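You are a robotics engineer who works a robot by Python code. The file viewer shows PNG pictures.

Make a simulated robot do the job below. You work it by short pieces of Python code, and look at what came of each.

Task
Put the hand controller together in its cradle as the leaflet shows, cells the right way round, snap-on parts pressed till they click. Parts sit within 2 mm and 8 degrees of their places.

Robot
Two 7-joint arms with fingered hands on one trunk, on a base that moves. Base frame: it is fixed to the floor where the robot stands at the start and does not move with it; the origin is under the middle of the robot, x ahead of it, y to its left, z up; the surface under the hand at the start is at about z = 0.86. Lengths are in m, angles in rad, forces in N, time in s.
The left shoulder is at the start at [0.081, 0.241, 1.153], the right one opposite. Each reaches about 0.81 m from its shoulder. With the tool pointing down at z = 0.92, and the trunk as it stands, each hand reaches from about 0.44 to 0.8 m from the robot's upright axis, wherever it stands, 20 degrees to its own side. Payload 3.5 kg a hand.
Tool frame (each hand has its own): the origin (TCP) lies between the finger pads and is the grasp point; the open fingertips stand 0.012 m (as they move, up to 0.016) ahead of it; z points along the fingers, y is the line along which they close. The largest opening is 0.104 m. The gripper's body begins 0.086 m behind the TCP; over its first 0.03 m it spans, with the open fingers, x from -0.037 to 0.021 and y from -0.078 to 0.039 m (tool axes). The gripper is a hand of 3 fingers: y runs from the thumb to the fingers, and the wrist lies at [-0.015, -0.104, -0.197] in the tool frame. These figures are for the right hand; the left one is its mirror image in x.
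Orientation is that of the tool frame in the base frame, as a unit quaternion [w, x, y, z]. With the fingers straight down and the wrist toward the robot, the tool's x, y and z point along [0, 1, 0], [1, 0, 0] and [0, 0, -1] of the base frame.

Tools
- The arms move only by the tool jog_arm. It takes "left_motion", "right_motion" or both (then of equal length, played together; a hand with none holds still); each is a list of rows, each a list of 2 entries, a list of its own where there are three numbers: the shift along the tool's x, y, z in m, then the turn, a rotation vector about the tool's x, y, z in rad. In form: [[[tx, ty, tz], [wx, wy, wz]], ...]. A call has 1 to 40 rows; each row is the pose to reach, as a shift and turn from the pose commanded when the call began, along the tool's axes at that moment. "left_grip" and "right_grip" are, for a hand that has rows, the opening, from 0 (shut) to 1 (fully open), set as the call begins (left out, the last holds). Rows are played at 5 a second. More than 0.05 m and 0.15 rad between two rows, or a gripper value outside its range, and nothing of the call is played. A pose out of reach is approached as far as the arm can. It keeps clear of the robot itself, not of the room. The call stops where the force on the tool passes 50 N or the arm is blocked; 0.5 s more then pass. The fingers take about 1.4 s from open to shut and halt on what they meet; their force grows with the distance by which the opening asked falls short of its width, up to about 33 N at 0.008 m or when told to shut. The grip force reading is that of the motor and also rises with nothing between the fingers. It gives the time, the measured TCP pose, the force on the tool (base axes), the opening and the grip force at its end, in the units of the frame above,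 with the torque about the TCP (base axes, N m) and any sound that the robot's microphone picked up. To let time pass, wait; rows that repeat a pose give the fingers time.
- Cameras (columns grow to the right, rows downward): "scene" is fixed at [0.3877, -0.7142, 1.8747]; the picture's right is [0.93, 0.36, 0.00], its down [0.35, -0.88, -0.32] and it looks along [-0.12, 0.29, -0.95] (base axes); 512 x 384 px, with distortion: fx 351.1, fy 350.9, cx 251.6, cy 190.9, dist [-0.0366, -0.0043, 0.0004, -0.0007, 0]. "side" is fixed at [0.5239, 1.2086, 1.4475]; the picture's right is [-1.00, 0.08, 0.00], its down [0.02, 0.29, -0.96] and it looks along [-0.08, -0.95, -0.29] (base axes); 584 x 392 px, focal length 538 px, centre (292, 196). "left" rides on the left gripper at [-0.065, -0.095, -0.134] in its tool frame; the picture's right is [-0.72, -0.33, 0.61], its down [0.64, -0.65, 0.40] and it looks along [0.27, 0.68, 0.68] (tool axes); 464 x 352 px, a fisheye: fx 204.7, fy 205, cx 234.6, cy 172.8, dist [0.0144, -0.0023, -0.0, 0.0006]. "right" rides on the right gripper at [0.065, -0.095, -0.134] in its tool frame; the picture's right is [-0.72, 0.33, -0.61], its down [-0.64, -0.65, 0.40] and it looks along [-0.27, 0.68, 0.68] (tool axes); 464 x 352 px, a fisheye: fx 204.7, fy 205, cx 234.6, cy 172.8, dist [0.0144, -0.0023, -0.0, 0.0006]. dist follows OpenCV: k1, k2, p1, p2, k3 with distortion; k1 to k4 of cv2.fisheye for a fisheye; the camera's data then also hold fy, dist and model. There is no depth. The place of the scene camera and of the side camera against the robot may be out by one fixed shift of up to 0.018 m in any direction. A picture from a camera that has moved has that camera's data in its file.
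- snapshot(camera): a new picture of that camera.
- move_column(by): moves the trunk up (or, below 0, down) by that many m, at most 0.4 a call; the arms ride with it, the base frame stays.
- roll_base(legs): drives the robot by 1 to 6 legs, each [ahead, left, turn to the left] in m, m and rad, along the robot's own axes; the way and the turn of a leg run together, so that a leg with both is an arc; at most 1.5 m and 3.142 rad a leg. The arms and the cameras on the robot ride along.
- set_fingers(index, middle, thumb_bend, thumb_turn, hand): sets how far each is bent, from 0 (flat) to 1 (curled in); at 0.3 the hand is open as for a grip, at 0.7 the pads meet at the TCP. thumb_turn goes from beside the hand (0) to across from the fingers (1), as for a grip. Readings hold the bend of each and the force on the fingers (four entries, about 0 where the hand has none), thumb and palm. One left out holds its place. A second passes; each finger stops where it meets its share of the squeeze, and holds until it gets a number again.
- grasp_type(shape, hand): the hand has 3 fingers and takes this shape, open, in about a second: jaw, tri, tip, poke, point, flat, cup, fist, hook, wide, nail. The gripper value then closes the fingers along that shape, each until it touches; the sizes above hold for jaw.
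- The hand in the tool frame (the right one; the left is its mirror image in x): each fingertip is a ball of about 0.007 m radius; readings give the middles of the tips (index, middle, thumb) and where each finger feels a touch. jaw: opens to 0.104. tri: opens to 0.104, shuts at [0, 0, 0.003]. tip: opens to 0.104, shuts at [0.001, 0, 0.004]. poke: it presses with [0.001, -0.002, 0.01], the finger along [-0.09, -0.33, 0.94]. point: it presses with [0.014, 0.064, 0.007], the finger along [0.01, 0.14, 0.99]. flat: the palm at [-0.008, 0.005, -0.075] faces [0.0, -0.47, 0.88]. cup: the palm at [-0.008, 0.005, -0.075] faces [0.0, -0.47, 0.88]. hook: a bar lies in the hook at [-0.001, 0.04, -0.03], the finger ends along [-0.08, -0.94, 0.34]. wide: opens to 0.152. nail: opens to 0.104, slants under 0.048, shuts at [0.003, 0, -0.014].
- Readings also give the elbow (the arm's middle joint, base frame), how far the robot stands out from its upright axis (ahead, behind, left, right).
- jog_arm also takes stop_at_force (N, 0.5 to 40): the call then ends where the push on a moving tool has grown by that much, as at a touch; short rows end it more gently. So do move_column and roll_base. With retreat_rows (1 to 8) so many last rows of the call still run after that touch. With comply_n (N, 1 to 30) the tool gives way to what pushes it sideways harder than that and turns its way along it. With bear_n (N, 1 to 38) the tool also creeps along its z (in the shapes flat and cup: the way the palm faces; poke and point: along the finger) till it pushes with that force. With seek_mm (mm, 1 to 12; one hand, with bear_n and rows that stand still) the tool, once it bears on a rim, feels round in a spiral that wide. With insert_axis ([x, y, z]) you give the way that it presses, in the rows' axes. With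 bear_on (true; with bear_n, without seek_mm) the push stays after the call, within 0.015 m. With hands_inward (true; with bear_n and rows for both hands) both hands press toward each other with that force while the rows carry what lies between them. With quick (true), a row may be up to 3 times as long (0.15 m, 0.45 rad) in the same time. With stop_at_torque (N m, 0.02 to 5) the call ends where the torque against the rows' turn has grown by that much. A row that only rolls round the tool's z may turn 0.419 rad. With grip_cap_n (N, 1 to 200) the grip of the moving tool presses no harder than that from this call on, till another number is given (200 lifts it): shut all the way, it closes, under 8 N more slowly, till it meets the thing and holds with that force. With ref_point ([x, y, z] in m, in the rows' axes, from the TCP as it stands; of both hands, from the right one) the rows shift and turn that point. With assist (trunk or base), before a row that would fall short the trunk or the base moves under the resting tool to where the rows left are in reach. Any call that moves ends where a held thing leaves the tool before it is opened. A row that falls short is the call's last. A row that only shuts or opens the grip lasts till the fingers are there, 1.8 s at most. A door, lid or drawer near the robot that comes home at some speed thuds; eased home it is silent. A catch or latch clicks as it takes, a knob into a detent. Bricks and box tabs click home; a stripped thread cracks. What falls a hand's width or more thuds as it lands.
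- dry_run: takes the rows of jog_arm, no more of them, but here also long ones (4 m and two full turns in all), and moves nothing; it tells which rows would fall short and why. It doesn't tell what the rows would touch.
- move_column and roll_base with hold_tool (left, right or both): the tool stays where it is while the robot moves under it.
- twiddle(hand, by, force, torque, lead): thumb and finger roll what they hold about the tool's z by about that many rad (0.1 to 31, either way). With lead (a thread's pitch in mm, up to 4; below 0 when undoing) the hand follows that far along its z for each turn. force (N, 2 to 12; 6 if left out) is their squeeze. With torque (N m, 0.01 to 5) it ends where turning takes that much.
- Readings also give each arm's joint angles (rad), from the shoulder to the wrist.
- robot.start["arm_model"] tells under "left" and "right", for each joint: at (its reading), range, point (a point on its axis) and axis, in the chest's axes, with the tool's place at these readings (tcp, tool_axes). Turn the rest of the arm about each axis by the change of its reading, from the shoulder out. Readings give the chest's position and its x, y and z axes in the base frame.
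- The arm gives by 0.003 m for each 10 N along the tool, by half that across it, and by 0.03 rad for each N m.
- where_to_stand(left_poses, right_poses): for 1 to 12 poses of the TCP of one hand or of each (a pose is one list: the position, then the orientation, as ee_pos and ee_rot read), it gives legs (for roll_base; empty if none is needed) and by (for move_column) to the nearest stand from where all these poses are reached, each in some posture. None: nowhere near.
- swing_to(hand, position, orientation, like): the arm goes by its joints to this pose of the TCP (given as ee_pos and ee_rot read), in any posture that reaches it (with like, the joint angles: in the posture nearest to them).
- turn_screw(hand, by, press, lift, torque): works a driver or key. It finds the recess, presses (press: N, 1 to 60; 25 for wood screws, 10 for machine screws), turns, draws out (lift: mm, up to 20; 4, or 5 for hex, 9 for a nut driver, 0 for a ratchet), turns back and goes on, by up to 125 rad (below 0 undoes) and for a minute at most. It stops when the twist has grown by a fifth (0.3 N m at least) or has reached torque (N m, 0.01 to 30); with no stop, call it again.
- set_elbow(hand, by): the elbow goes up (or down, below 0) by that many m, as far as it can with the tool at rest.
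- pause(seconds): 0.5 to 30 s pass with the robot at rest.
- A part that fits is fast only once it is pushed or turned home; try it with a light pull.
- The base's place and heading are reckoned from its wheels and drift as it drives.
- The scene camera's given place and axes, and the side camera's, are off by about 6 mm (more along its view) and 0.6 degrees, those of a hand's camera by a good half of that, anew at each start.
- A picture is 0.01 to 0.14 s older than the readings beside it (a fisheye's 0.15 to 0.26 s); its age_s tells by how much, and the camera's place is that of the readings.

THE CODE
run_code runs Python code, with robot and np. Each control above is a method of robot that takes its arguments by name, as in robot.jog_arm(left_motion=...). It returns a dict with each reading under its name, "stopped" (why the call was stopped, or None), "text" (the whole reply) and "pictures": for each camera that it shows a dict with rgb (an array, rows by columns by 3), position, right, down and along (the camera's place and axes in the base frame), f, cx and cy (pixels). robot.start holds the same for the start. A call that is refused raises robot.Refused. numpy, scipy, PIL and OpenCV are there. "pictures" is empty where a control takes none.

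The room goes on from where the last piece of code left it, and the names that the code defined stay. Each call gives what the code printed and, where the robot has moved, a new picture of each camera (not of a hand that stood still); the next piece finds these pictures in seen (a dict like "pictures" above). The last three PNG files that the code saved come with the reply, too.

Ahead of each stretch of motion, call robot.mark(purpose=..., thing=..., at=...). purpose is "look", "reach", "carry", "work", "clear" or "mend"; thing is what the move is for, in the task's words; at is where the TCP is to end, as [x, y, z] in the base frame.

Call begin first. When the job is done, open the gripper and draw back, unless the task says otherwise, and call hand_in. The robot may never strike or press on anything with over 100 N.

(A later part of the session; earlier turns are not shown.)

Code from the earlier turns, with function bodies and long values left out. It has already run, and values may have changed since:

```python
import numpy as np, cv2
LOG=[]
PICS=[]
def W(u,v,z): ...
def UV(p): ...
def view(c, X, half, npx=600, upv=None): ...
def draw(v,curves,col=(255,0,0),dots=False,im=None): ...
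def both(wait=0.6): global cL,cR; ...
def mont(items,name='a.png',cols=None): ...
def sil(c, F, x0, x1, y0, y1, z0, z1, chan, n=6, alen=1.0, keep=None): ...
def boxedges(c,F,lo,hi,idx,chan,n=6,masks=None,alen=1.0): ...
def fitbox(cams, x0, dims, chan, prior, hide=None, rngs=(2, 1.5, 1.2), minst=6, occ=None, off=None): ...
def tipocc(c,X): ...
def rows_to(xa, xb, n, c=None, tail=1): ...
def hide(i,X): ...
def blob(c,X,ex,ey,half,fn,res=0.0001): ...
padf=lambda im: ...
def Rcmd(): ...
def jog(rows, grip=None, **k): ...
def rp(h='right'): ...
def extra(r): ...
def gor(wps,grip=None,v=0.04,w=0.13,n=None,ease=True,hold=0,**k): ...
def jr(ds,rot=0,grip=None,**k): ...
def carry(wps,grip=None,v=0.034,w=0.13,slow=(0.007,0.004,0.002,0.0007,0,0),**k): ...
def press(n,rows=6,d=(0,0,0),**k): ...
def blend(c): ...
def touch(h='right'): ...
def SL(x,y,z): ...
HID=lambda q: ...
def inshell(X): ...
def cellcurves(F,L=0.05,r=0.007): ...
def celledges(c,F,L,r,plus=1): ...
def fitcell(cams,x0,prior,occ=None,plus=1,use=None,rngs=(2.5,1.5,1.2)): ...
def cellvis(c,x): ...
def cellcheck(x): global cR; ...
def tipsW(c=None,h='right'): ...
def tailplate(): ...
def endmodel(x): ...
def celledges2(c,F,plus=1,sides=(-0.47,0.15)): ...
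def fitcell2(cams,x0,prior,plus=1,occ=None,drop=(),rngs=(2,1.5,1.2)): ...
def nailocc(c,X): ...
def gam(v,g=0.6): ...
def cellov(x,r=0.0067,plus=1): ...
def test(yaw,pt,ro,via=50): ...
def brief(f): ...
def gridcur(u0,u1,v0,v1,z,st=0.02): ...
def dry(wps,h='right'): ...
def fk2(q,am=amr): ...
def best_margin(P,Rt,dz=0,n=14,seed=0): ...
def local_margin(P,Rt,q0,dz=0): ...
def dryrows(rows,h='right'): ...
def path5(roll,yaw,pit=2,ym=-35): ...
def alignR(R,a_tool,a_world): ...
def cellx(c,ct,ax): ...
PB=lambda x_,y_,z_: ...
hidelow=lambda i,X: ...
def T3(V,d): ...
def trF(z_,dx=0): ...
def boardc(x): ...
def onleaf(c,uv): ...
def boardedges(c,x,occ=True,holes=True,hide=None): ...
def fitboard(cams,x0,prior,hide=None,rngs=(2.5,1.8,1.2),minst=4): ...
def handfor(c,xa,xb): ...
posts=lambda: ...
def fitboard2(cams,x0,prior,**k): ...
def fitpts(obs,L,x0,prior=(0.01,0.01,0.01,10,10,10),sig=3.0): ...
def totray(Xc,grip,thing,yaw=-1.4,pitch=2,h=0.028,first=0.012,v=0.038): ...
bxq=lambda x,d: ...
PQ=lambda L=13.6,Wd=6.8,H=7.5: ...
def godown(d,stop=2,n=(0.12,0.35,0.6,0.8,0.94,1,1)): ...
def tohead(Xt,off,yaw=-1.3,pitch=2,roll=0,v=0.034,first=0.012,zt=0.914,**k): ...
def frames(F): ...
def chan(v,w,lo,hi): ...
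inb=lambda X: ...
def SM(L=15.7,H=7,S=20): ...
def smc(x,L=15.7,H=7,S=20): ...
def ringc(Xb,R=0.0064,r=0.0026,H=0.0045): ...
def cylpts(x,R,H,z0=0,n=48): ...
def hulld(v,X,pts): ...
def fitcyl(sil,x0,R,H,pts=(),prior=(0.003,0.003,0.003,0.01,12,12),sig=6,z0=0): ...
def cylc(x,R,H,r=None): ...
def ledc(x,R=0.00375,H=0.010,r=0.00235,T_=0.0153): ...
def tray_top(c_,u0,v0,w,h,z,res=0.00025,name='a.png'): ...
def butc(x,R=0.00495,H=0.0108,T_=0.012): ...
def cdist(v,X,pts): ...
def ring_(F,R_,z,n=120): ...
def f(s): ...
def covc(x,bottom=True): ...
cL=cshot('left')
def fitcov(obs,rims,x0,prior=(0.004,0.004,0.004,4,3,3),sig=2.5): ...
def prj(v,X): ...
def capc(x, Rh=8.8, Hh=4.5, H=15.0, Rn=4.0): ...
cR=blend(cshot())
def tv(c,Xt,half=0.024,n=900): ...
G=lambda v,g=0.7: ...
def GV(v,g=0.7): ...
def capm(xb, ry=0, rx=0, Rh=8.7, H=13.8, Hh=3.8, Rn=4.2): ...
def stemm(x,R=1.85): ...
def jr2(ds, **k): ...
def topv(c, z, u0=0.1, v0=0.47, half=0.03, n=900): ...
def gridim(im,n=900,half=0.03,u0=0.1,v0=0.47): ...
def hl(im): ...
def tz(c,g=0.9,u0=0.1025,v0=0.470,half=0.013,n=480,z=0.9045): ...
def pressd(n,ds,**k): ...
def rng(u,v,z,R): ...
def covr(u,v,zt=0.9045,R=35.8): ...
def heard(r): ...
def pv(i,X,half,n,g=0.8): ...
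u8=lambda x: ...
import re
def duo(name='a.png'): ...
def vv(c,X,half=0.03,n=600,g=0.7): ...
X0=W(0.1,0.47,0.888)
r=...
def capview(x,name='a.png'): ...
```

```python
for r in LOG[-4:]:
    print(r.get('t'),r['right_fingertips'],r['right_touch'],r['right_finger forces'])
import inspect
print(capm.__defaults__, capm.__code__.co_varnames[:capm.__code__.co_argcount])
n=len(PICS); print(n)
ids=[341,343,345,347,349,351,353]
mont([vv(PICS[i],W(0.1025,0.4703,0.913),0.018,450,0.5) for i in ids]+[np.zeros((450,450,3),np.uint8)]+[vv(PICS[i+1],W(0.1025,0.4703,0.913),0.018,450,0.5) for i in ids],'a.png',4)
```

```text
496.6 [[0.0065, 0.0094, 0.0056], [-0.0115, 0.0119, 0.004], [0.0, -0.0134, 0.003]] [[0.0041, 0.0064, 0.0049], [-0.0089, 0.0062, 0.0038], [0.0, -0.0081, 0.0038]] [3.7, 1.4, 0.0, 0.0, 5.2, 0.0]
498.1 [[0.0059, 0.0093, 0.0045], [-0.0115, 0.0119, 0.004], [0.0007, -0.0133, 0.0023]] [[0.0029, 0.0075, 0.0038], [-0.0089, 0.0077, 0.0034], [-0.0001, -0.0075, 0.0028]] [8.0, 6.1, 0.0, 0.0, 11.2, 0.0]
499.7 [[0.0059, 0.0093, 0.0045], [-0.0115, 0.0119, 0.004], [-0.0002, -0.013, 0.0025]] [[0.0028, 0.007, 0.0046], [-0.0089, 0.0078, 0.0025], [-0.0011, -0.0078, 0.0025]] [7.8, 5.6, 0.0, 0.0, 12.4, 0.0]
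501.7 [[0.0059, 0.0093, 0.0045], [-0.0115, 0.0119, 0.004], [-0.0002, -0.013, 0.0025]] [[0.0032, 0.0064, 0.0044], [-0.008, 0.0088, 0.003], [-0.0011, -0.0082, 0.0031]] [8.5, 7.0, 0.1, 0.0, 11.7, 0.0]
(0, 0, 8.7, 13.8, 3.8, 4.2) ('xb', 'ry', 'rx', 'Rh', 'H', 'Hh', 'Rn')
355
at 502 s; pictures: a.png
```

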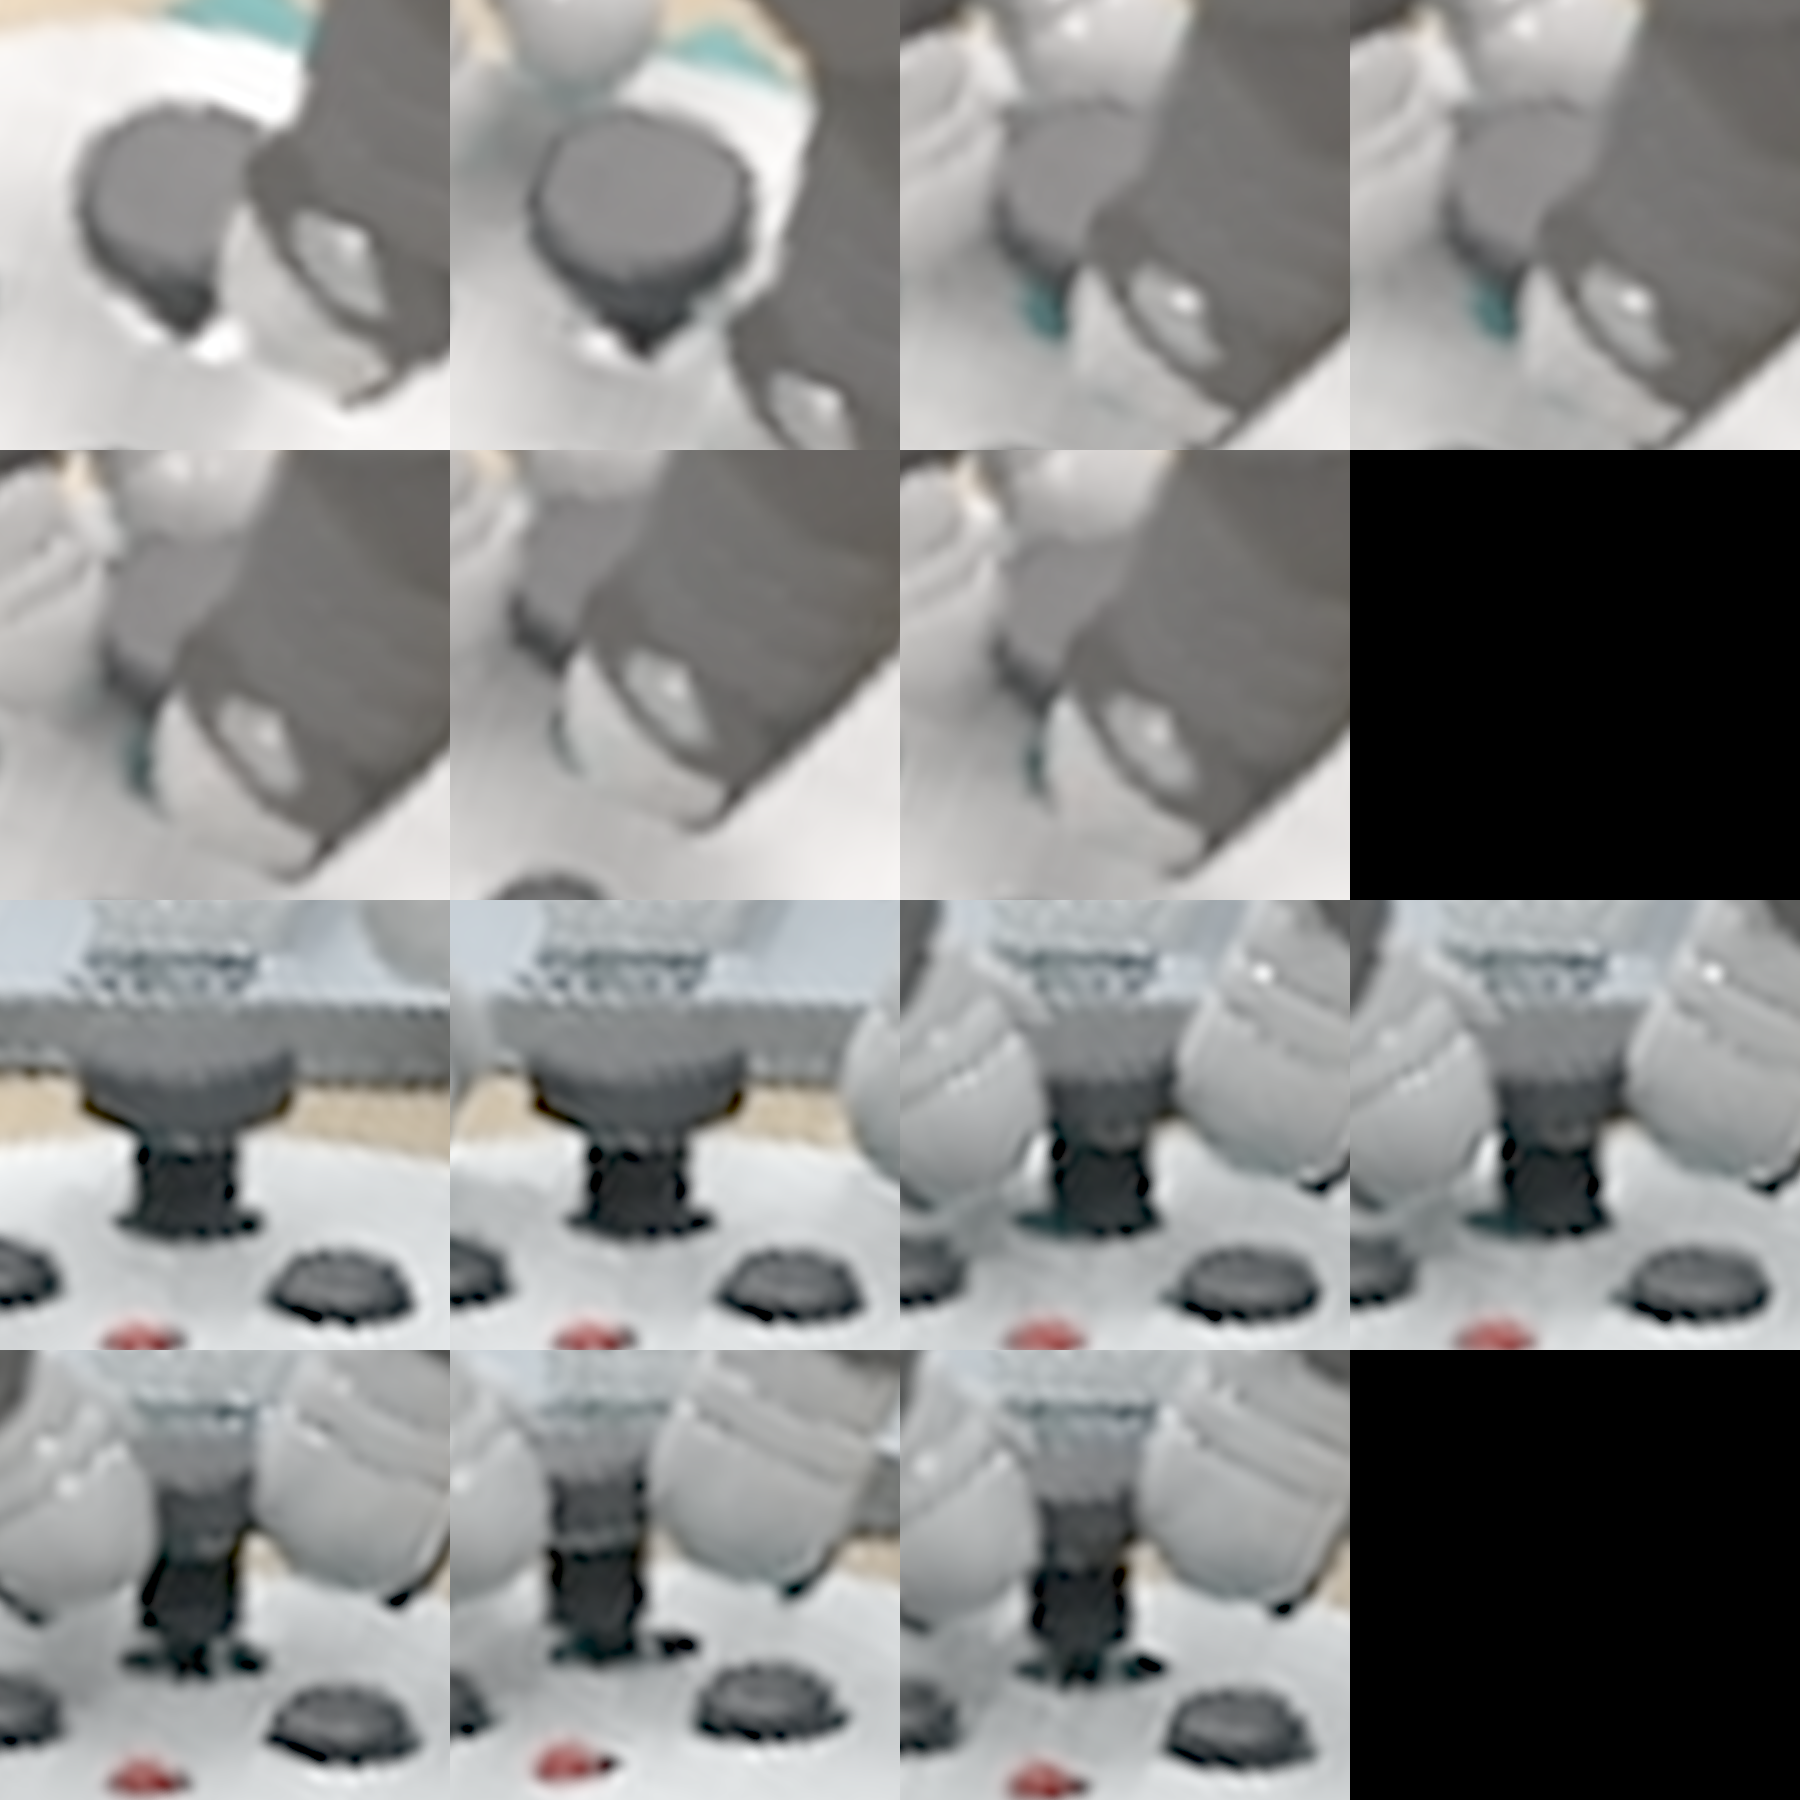

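```python
r=jr([(0,-0.0004,-0.0006),(0,-0.0005,-0.0012),(0,-0.0005,-0.0018),(0,-0.0005,-0.0024),(0,-0.0005,-0.0028),(0,-0.0005,-0.0028),(0,-0.0005,-0.0028),(0,-0.0005,-0.0028)])
heard(r); both(0); duo()
print(r['right_touch'],r['right_fingertips'])
```

```text
t 503.4 uvz [0.1001 0.4696 0.9193] ang [-1.6  1.1  0.6] F [-1.   0.4  2.9] open 0.0096 ff 8.7 7.2 12.1 
reg n 44 rms px 0.09 d [ 0.6 -0.3  1.6 -1.6  1.   0.1] tcp [0.1006 0.4706 0.9195]
   reg ang [-1.74  1.03  0.6 ] cam [0.0996 0.4693 0.92  ]
[[0.0025, 0.0074, 0.0045], [-0.0085, 0.0081, 0.0035], [-0.001, -0.0083, 0.0035]] [[0.0059, 0.0093, 0.0045], [-0.0115, 0.0119, 0.004], [-0.0002, -0.013, 0.0025]]
at 503 s; pictures: scene, side, a.png
```

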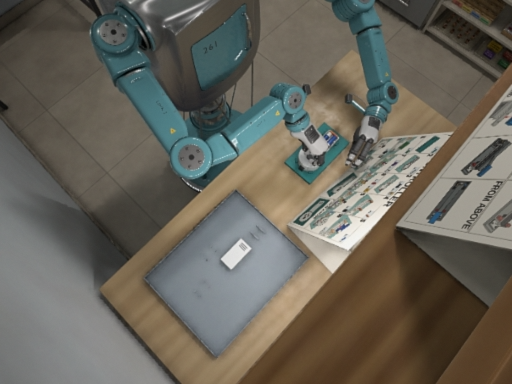

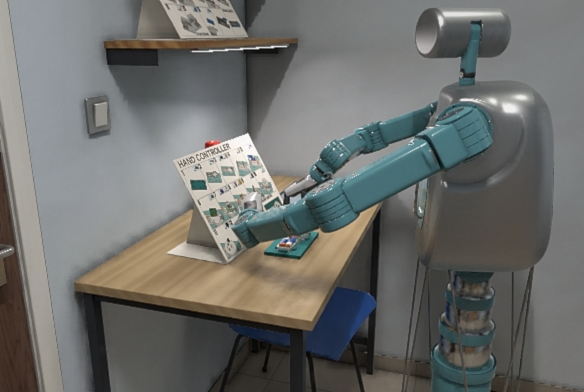

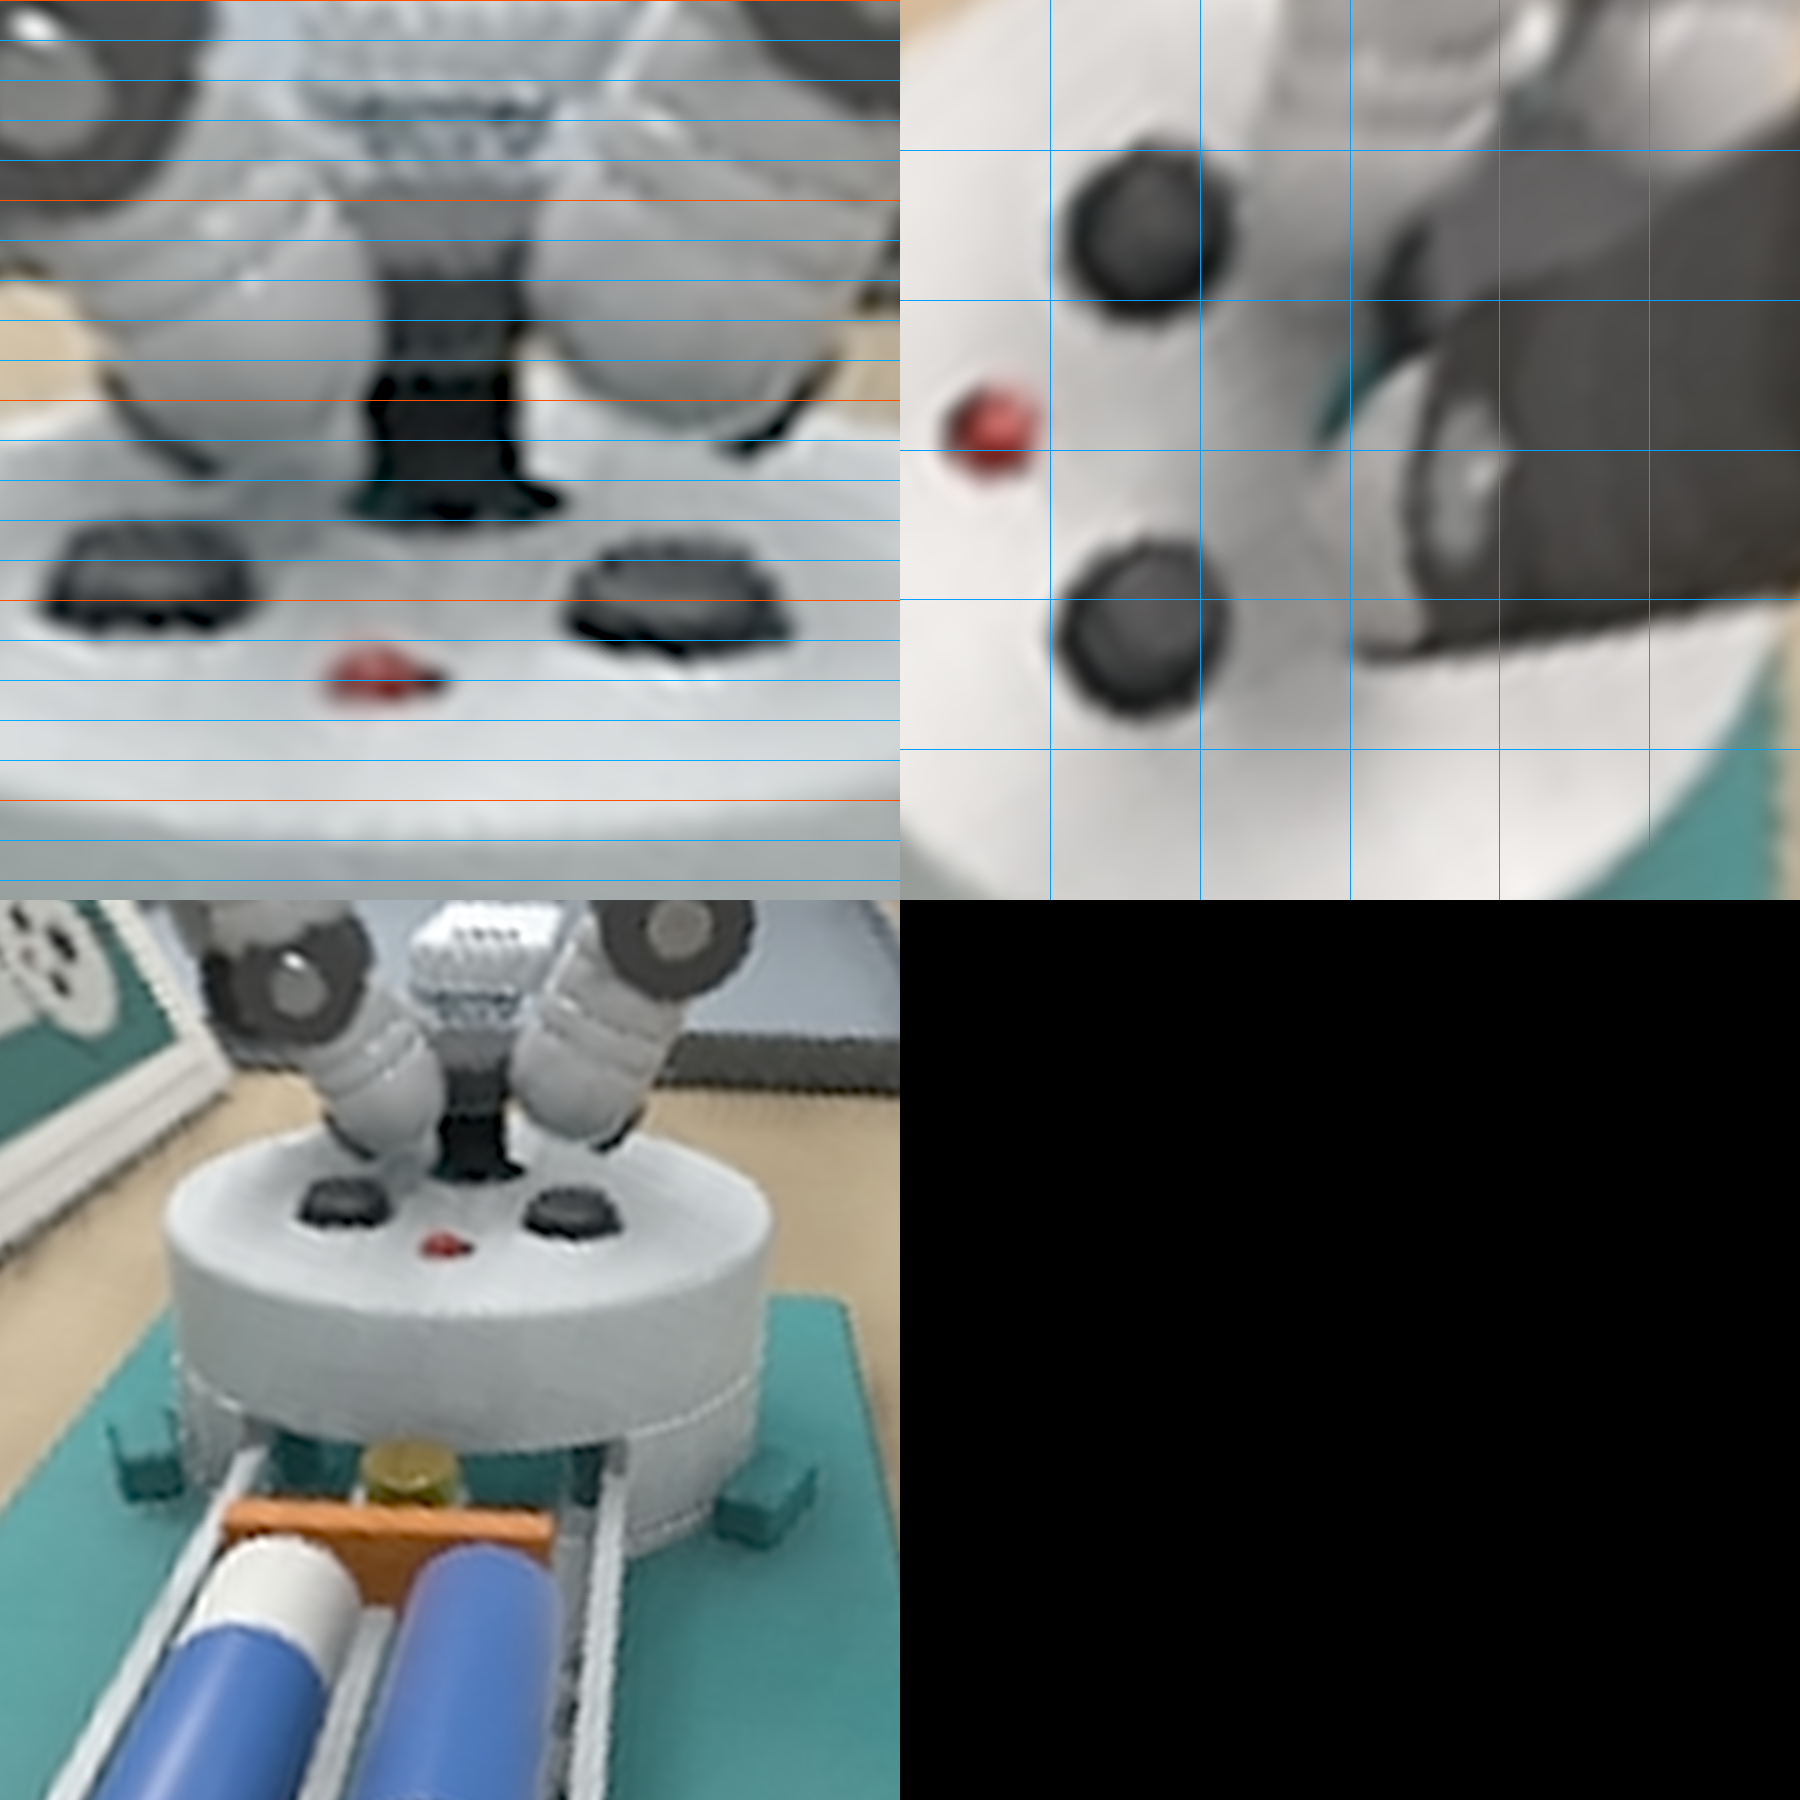

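```python
robot.mark(purpose='work',thing='stick module',at=list(W(0.1005,0.4704,0.9185)))
r=pressd(7,[(0.0002,-0.0001,0),(0.0004,-0.0001,0),(0.0005,-0.0002,0),(0.0005,-0.0002,0),(0.0005,-0.0002,0),(0.0005,-0.0002,0),(0.0005,-0.0002,0)])
heard(r); print(r['text'][:200] if 'heard' in r['text'] else 'no sound'); both(0); duo()
print(r['right_touch'],r['right_fingertips'])
```

```text
t 505.0 uvz [0.1    0.4705 0.9174] ang [-1.7  1.1  0.8] F [-1.9 -0.1  6.7] open 0.0098 ff 8.7 7.1 12.4 
no sound
reg n 45 rms px 0.11 d [ 0.2  0.   1.4 -1.2  0.3 -0.2] tcp [0.1005 0.4705 0.9176]
   reg ang [-1.73  0.96  0.75] cam [0.0998 0.4696 0.9184]
[[0.003, 0.0065, 0.004], [-0.0093, 0.0084, 0.0027], [-0.0008, -0.0078, 0.0027]] [[0.0059, 0.0093, 0.0045], [-0.0115, 0.0122, 0.0029], [0.0014, -0.0134, 0.0017]]
at 505 s; pictures: scene, side, a.png
```

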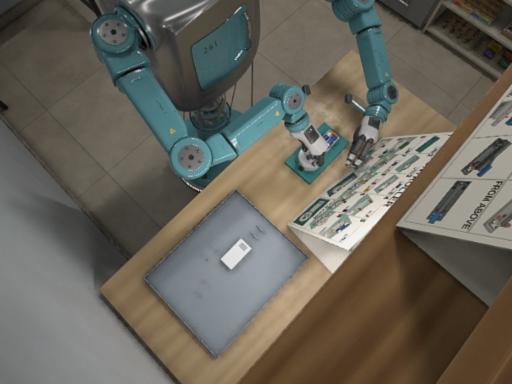

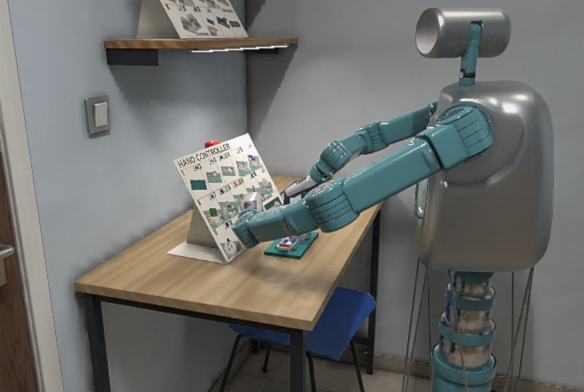

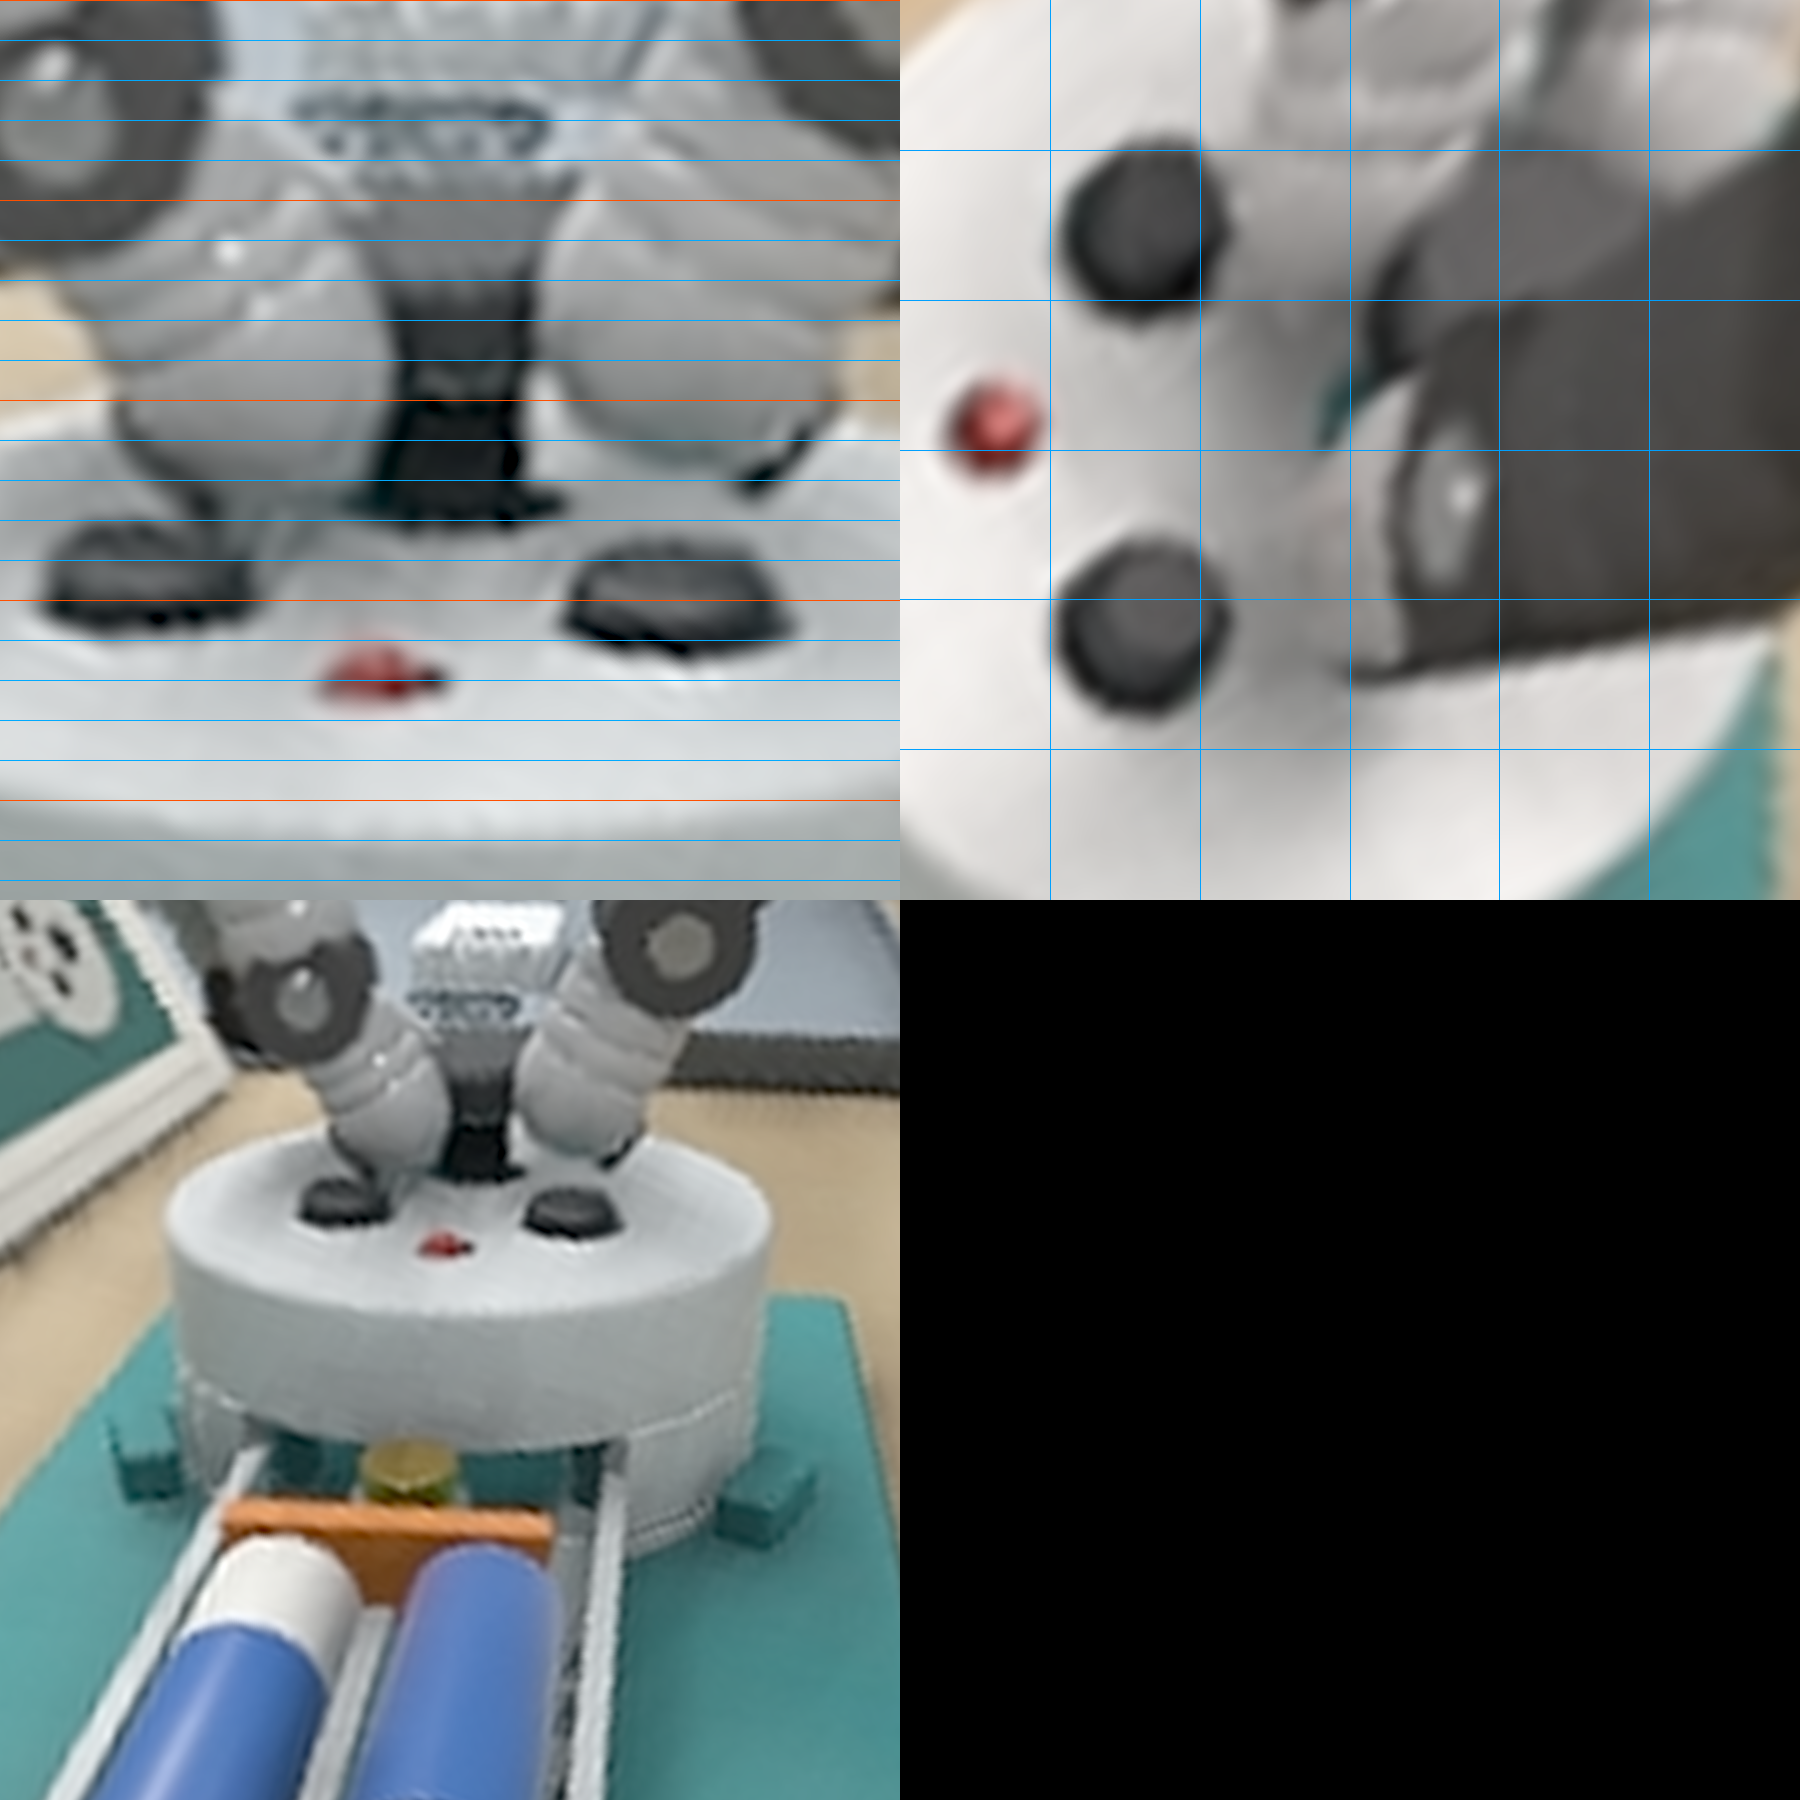

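```python
def lg(t0,t1):
    for r in LOG:
        t=r.get('t')
        if t is None or not(t0<=t<=t1): continue
        p=UV(np.array(r['right_ee_pos'])); F=np.array(r['right_wrist_force']); 
        m=re.search(r'heard[^\n]*',r['text'])
        print(t,np.round(p,4),F,r['right_shape'],r['right_opening'],r['right_finger forces'][:5],m.group(0) if m else '')
lg(165,222); print(); lg(268,304); print(); lg(436,480)
```

```text
170.1 [0.011  0.4671 0.8899] [ 0.1  0.3 -0.5] nail 0.009 [4.3, 0.0, 0.0, 0.0, 4.5] 
172.0 [0.0112 0.4653 0.8812] [ 0.2  0.1 -0.5] nail 0.0091 [4.4, 0.1, 0.1, 0.0, 4.6] 
173.7 [0.0111 0.4659 0.8832] [ 0.   0.2 -0.1] nail 0.0218 [0.0, 0.1, 0.1, 0.0, 0.0] 
175.8 [0.0004 0.4733 0.8937] [ 1.   0.2 -0.6] nail 0.0218 [0.1, 0.0, 0.0, 0.0, 0.1] 
177.6 [0.0005 0.4733 0.8937] [-0.2 -0.5 -0.1] nail 0.0049 [0.0, 0.0, 0.0, 0.0, 0.0] 
178.2 [0.0011 0.471  0.8909] [-0.1  0.7 -0.5] nail 0.0048 [0.0, 0.0, 0.1, 0.0, 0.0] 
180.3 [0.0006 0.4722 0.889 ] [ 0.3 -0.3  3.4] nail 0.0047 [0.0, 0.0, 0.1, 0.1, 3.4] 
182.5 [-0.0213  0.4755  0.8921] [-0.2 -0.7 -1. ] nail 0.0051 [0.0, 0.0, 0.1, 0.1, 0.0] 
184.6 [-0.0173  0.4732  0.8873] [0.5 1.5 1.5] nail 0.0045 [0.0, 0.0, 0.0, 0.1, 1.8] 
186.3 [-0.015   0.4736  0.8899] [1.8 3.9 2.8] nail 0.0051 [0.0, 0.1, 0.0, 0.0, 4.8] 
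187.7 [-0.0172  0.4724  0.8873] [1.7 3.8 2.6] nail 0.0046 [0.1, 0.0, 0.0, 0.1, 5.2] 
189.7 [-0.0185  0.4737  0.8849] [ 0.6 -0.5  4.6] nail 0.0051 [0.0, 0.0, 0.0, 0.1, 5.2] heard: snap
191.6 [0.006  0.4735 0.8931] [-0.2  1.2  0.4] nail 0.0051 [0.1, 0.0, 0.0, 0.0, 0.0] heard: pop
193.5 [-0.016   0.4715  0.8859] [-0.1 -0.3 -0.7] nail 0.0343 [0.1, 0.0, 0.0, 0.1, 0.1] 
194.8 [-0.0156  0.4725  0.8759] [ 0.9 -0.4  0.8] nail 0.0345 [0.0, 0.0, 0.1, 0.0, 1.1] 
195.8 [-0.0154  0.4728  0.8755] [-0.1  0.1  0.2] nail 0.0274 [3.4, 0.0, 0.0, 0.1, 3.4] 
196.9 [-0.0164  0.4726  0.8789] [-0.8 -0.8  0.2] nail 0.0254 [4.7, 0.0, 0.0, 0.0, 4.6] 
199.2 [-0.0159  0.4732  0.879 ] [-0.2  0.  -0.3] nail 0.0254 [4.7, 0.0, 0.1, 0.2, 4.7] 
201.2 [-0.0159  0.4739  0.8902] [ 0.4 -0.7 -0.2] nail 0.0345 [0.0, 0.0, 0.0, 0.0, 0.0] 
203.3 [-0.0159  0.474   0.8902] [-0.2  0.1 -0.3] nail 0.0042 [0.0, 0.0, 0.0, 0.1, 0.1] 
204.2 [-0.0145  0.4734  0.8865] [-0.7 -0.6  0. ] nail 0.0042 [0.1, 0.0, 0.1, 0.0, 0.0] 
206.4 [-0.0163  0.4731  0.8843] [-0.6  0.9  8.1] nail 0.0054 [2.2, 0.0, 0.0, 0.1, 5.4] heard: snap
207.6 [-0.0153  0.4727  0.8871] [ 1.4 -0.8  1.5] nail 0.0054 [0.0, 0.1, 0.1, 0.0, 1.3] 
208.8 [-0.015   0.4736  0.8873] [ 0.5 -0.2  0.4] nail 0.0384 [0.0, 0.0, 0.1, 0.1, 0.1] 
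210.0 [-0.0175  0.4735  0.8771] [ 0.2  0.  -1. ] nail 0.0365 [0.0, 0.1, 0.0, 0.0, 0.2] 
211.3 [-0.0178  0.4732  0.8773] [-0.1 -0.1  0.1] nail 0.025 [4.6, 0.0, 0.1, 0.0, 5.2] 
212.6 [-0.0171  0.4724  0.8791] [ 0.6  0.8 -1. ] nail 0.0245 [4.8, 0.0, 0.0, 0.1, 4.6] 
213.3 [-0.0162  0.4731  0.8777] [ 0.3  0.4 -0.1] nail 0.0245 [4.8, 0.1, 0.1, 0.0, 4.9] 
215.0 [-0.0151  0.4725  0.8899] [ 0.6  0.9 -0.2] nail 0.0347 [0.0, 0.0, 0.0, 0.0, 0.0] 
217.1 [0.0437 0.472  0.8904] [0.7 0.1 1.1] nail 0.0053 [0.0, 0.1, 0.1, 0.0, 0.0] 
217.8 [0.042  0.4714 0.8876] [ 0.7 -0.1  0. ] nail 0.0049 [0.1, 0.1, 0.1, 0.0, 0.1] 
219.8 [0.0427 0.4725 0.8854] [-0.6 -0.8  7.9] nail 0.0043 [1.8, 0.0, 0.0, 0.1, 6.0] heard: snap
220.9 [0.043  0.4719 0.8874] [-0.1  0.6  0.1] nail 0.0054 [0.1, 0.1, 0.1, 0.0, 0.1] 

269.2 [0.1059 0.4568 0.8829] [ 1.1 -0.1  1. ] nail 0.0038 [4.0, 0.0, 0.0, 0.0, 5.4] 
270.4 [0.106  0.4567 0.8829] [ 0.3 -0.5  2.9] nail 0.0038 [4.1, 0.1, 0.0, 0.0, 6.1] 
270.7 [0.106  0.4567 0.8829] [0.1 0.3 2.8] nail 0.0038 [4.1, 0.0, 0.0, 0.0, 6.1] 
272.8 [0.1071 0.4559 0.8966] [-0.2  0.1  0.3] nail 0.0134 [0.0, 0.0, 0.0, 0.0, 0.0] 
274.1 [0.1089 0.4705 0.8957] [ 0.2  0.  -0.2] nail 0.0134 [0.1, 0.1, 0.1, 0.1, 0.1] 
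276.3 [0.1075 0.471  0.8932] [-1.9  0.7  5.5] nail 0.0137 [0.0, 0.0, 0.0, 0.0, 7.0] heard: snap
281.7 [0.1068 0.4717 0.8963] [-0.1  1.5  0.1] nail 0.0139 [0.1, 0.0, 0.0, 0.0, 0.0] 
286.4 [0.6445 0.5009 0.8906] [-0.4  0.8 -0.1] nail 0.0139 [0.0, 0.1, 0.1, 0.1, 0.0] 
288.0 [0.6435 0.4968 0.8673] [-0.6  0.2 -0.1] nail 0.0139 [0.0, 0.0, 0.0, 0.0, 0.0] 
289.5 [0.6439 0.4988 0.87  ] [-0.1  0.6 -0.3] nail 0.0003 [4.1, 0.0, 0.0, 0.0, 4.1] 
291.3 [0.6458 0.4978 0.8876] [-0.8 -0.3  0.4] nail 0.0003 [4.8, 0.0, 0.1, 0.0, 4.7] 
296.7 [0.1055 0.4738 0.9028] [ 0.3 -0.4  0.2] nail 0.0003 [4.9, 0.0, 0.0, 0.0, 4.9] 
298.1 [0.1056 0.4723 0.8962] [ 0.1 -0.7 -0.7] nail 0.0003 [4.9, 0.0, 0.1, 0.0, 4.9] 
299.1 [0.1075 0.4732 0.8956] [ 0.3  0.4 -0.6] nail 0.0003 [4.9, 0.0, 0.1, 0.0, 4.8] 
300.9 [0.1067 0.4738 0.8915] [-1.6  0.3  6.5] nail 0.0003 [6.0, 0.0, 0.0, 0.0, 12.3] heard: snap
301.4 [0.1067 0.4738 0.8917] [-0.3  0.5  3.6] nail 0.0003 [5.2, 0.0, 0.0, 0.1, 9.2] 
303.6 [0.1071 0.4746 0.9017] [0.2 0.  0.2] nail 0.0238 [0.0, 0.1, 0.0, 0.0, 0.0] 

437.2 [0.1047 0.4705 0.9208] [-0.3 -0.4 -0.2] nail 0.0106 [4.0, 0.0, 0.0, 0.0, 4.3] 
439.2 [0.1032 0.4699 0.9091] [0.1 0.  0.3] nail 0.011 [5.5, 0.0, 0.0, 0.0, 5.6] 
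440.9 [0.1035 0.4703 0.9079] [-1.4  0.5  8.1] nail 0.0115 [13.6, 0.0, 0.1, 0.0, 15.9] 
442.6 [0.1042 0.4716 0.9066] [ 0.3  0.  11.2] nail 0.0119 [16.5, 0.1, 0.0, 0.1, 18.1] heard: snap, pop
443.6 [0.1035 0.4705 0.9084] [1.3 0.2 4.2] nail 0.0117 [10.2, 0.0, 0.1, 0.1, 10.1] 
444.7 [0.1039 0.47   0.9103] [0.7 0.5 0.2] nail 0.0108 [4.2, 0.0, 0.1, 0.0, 4.3] 
445.8 [0.1036 0.471  0.9126] [-0.4  0.4 -0.6] nail 0.0107 [3.9, 0.0, 0.1, 0.0, 4.1] 
447.2 [0.1046 0.4698 0.9097] [0.5 0.3 0. ] nail 0.0107 [4.3, 0.0, 0.0, 0.0, 4.3] 
449.4 [0.1033 0.4686 0.917 ] [ 0.2 -0.1  0.4] nail 0.0253 [0.0, 0.1, 0.0, 0.0, 0.0] 
450.9 [0.1034 0.461  0.9178] [-1.   0.  -0.2] nail 0.0064 [0.1, 0.0, 0.0, 0.0, 0.1] 
452.3 [0.1062 0.4565 0.916 ] [ 0.1 -0.3  1.2] nail 0.0041 [1.1, 0.0, 0.1, 0.0, 0.0] 
454.3 [0.1057 0.4564 0.9131] [-0.1 -0.3  6.3] nail 0.0043 [7.0, 0.1, 0.0, 0.0, 0.1] 
455.6 [0.1052 0.4567 0.9131] [-1.  -0.4  9.6] nail 0.0045 [10.1, 0.1, 0.0, 0.1, 0.0] 
457.1 [0.1068 0.4563 0.9192] [ 0.1 -0.3 -0.1] nail 0.0054 [0.1, 0.0, 0.1, 0.0, 0.0] 
458.9 [0.1033 0.4694 0.9073] [-0.2 -0.4 -0.9] nail 0.0255 [0.0, 0.0, 0.1, 0.0, 0.0] 
460.0 [0.1064 0.4694 0.9079] [-0.7 -1.2  1. ] nail 0.0132 [4.2, 0.0, 0.0, 0.1, 4.6] 
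461.4 [0.106  0.4701 0.9099] [ 0.3 -0.4 -1. ] nail 0.0116 [5.7, 0.0, 0.0, 0.0, 5.9] 
462.5 [0.1055 0.4709 0.9127] [ 0.7  1.1 -1.1] nail 0.0116 [5.6, 0.0, 0.0, 0.0, 5.8] 
464.1 [0.1062 0.4727 0.911 ] [-0.1  0.2 -0.8] nail 0.0112 [5.2, 0.1, 0.1, 0.0, 5.6] 
466.2 [0.1051 0.4697 0.9093] [ 0.6 -0.3  2. ] nail 0.0115 [6.8, 0.0, 0.0, 0.0, 6.9] 
467.7 [0.1055 0.4688 0.908 ] [ 0.1 -0.6  6.9] nail 0.0121 [8.8, 0.0, 0.0, 0.0, 9.3] 
469.1 [0.1064 0.4696 0.9072] [-0.2  1.   8. ] nail 0.0122 [9.3, 0.0, 0.0, 0.0, 9.8] 
470.5 [0.1086 0.4682 0.9049] [0.  0.3 9.9] nail 0.0125 [9.4, 0.0, 0.1, 0.1, 11.6] 
471.3 [0.1084 0.4687 0.9077] [1.6 0.1 4.3] nail 0.011 [8.0, 0.0, 0.0, 0.0, 6.5] 
474.0 [0.1011 0.4687 0.9376] [ 0.1 -0.6 -1.1] nail 0.0315 [0.0, 0.1, 0.0, 0.0, 0.1] 
474.9 [0.1008 0.4686 0.9377] [-0.3 -0.7  0. ] jaw 0.0947 [0.1, 0.0, 0.0, 0.0, 0.0] 
478.7 [0.0936 0.4678 0.9203] [0.2 1.  0. ] jaw 0.0824 [0.0, 0.0, 0.1, 0.0, 0.0]
at 505 s; pictures: none, as the robot has not moved
```

```python
r=pressd(2.5,[(-0.0003,0.0001,0),(-0.0006,0.0002,0),(-0.0008,0.0003,0),(-0.0008,0.0003,0),(-0.0008,0.0003,0),(-0.0008,0.0003,0),(-0.0008,0.0003,0)])
heard(r); print(r['text'][:200] if 'heard' in r['text'] else 'no sound'); both(0); duo()
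print(r['right_touch'],r['right_fingertips'], r['right_wrist_torque'])
```

```text
t 506.6 uvz [0.0996 0.4704 0.9179] ang [-1.7  1.   0.7] F [ 0.2 -0.1  2.8] open 0.0098 ff 7.6 6.6 11.5 
no sound
reg n 45 rms px 0.11 d [-0.5 -0.2  1.1 -1.9  0.   0.8] tcp [0.1003 0.4704 0.9181]
   reg ang [-1.7   1.02  0.63] cam [0.1002 0.47   0.9192]
[[0.0019, 0.0062, 0.0043], [-0.009, 0.008, 0.0026], [-0.0009, -0.0084, 0.0031]] [[0.0059, 0.0093, 0.0045], [-0.0123, 0.0119, 0.0033], [-0.0004, -0.0131, 0.0018]] [-0.02, -0.03, 0.02]
at 507 s; pictures: scene, side, a.png
```

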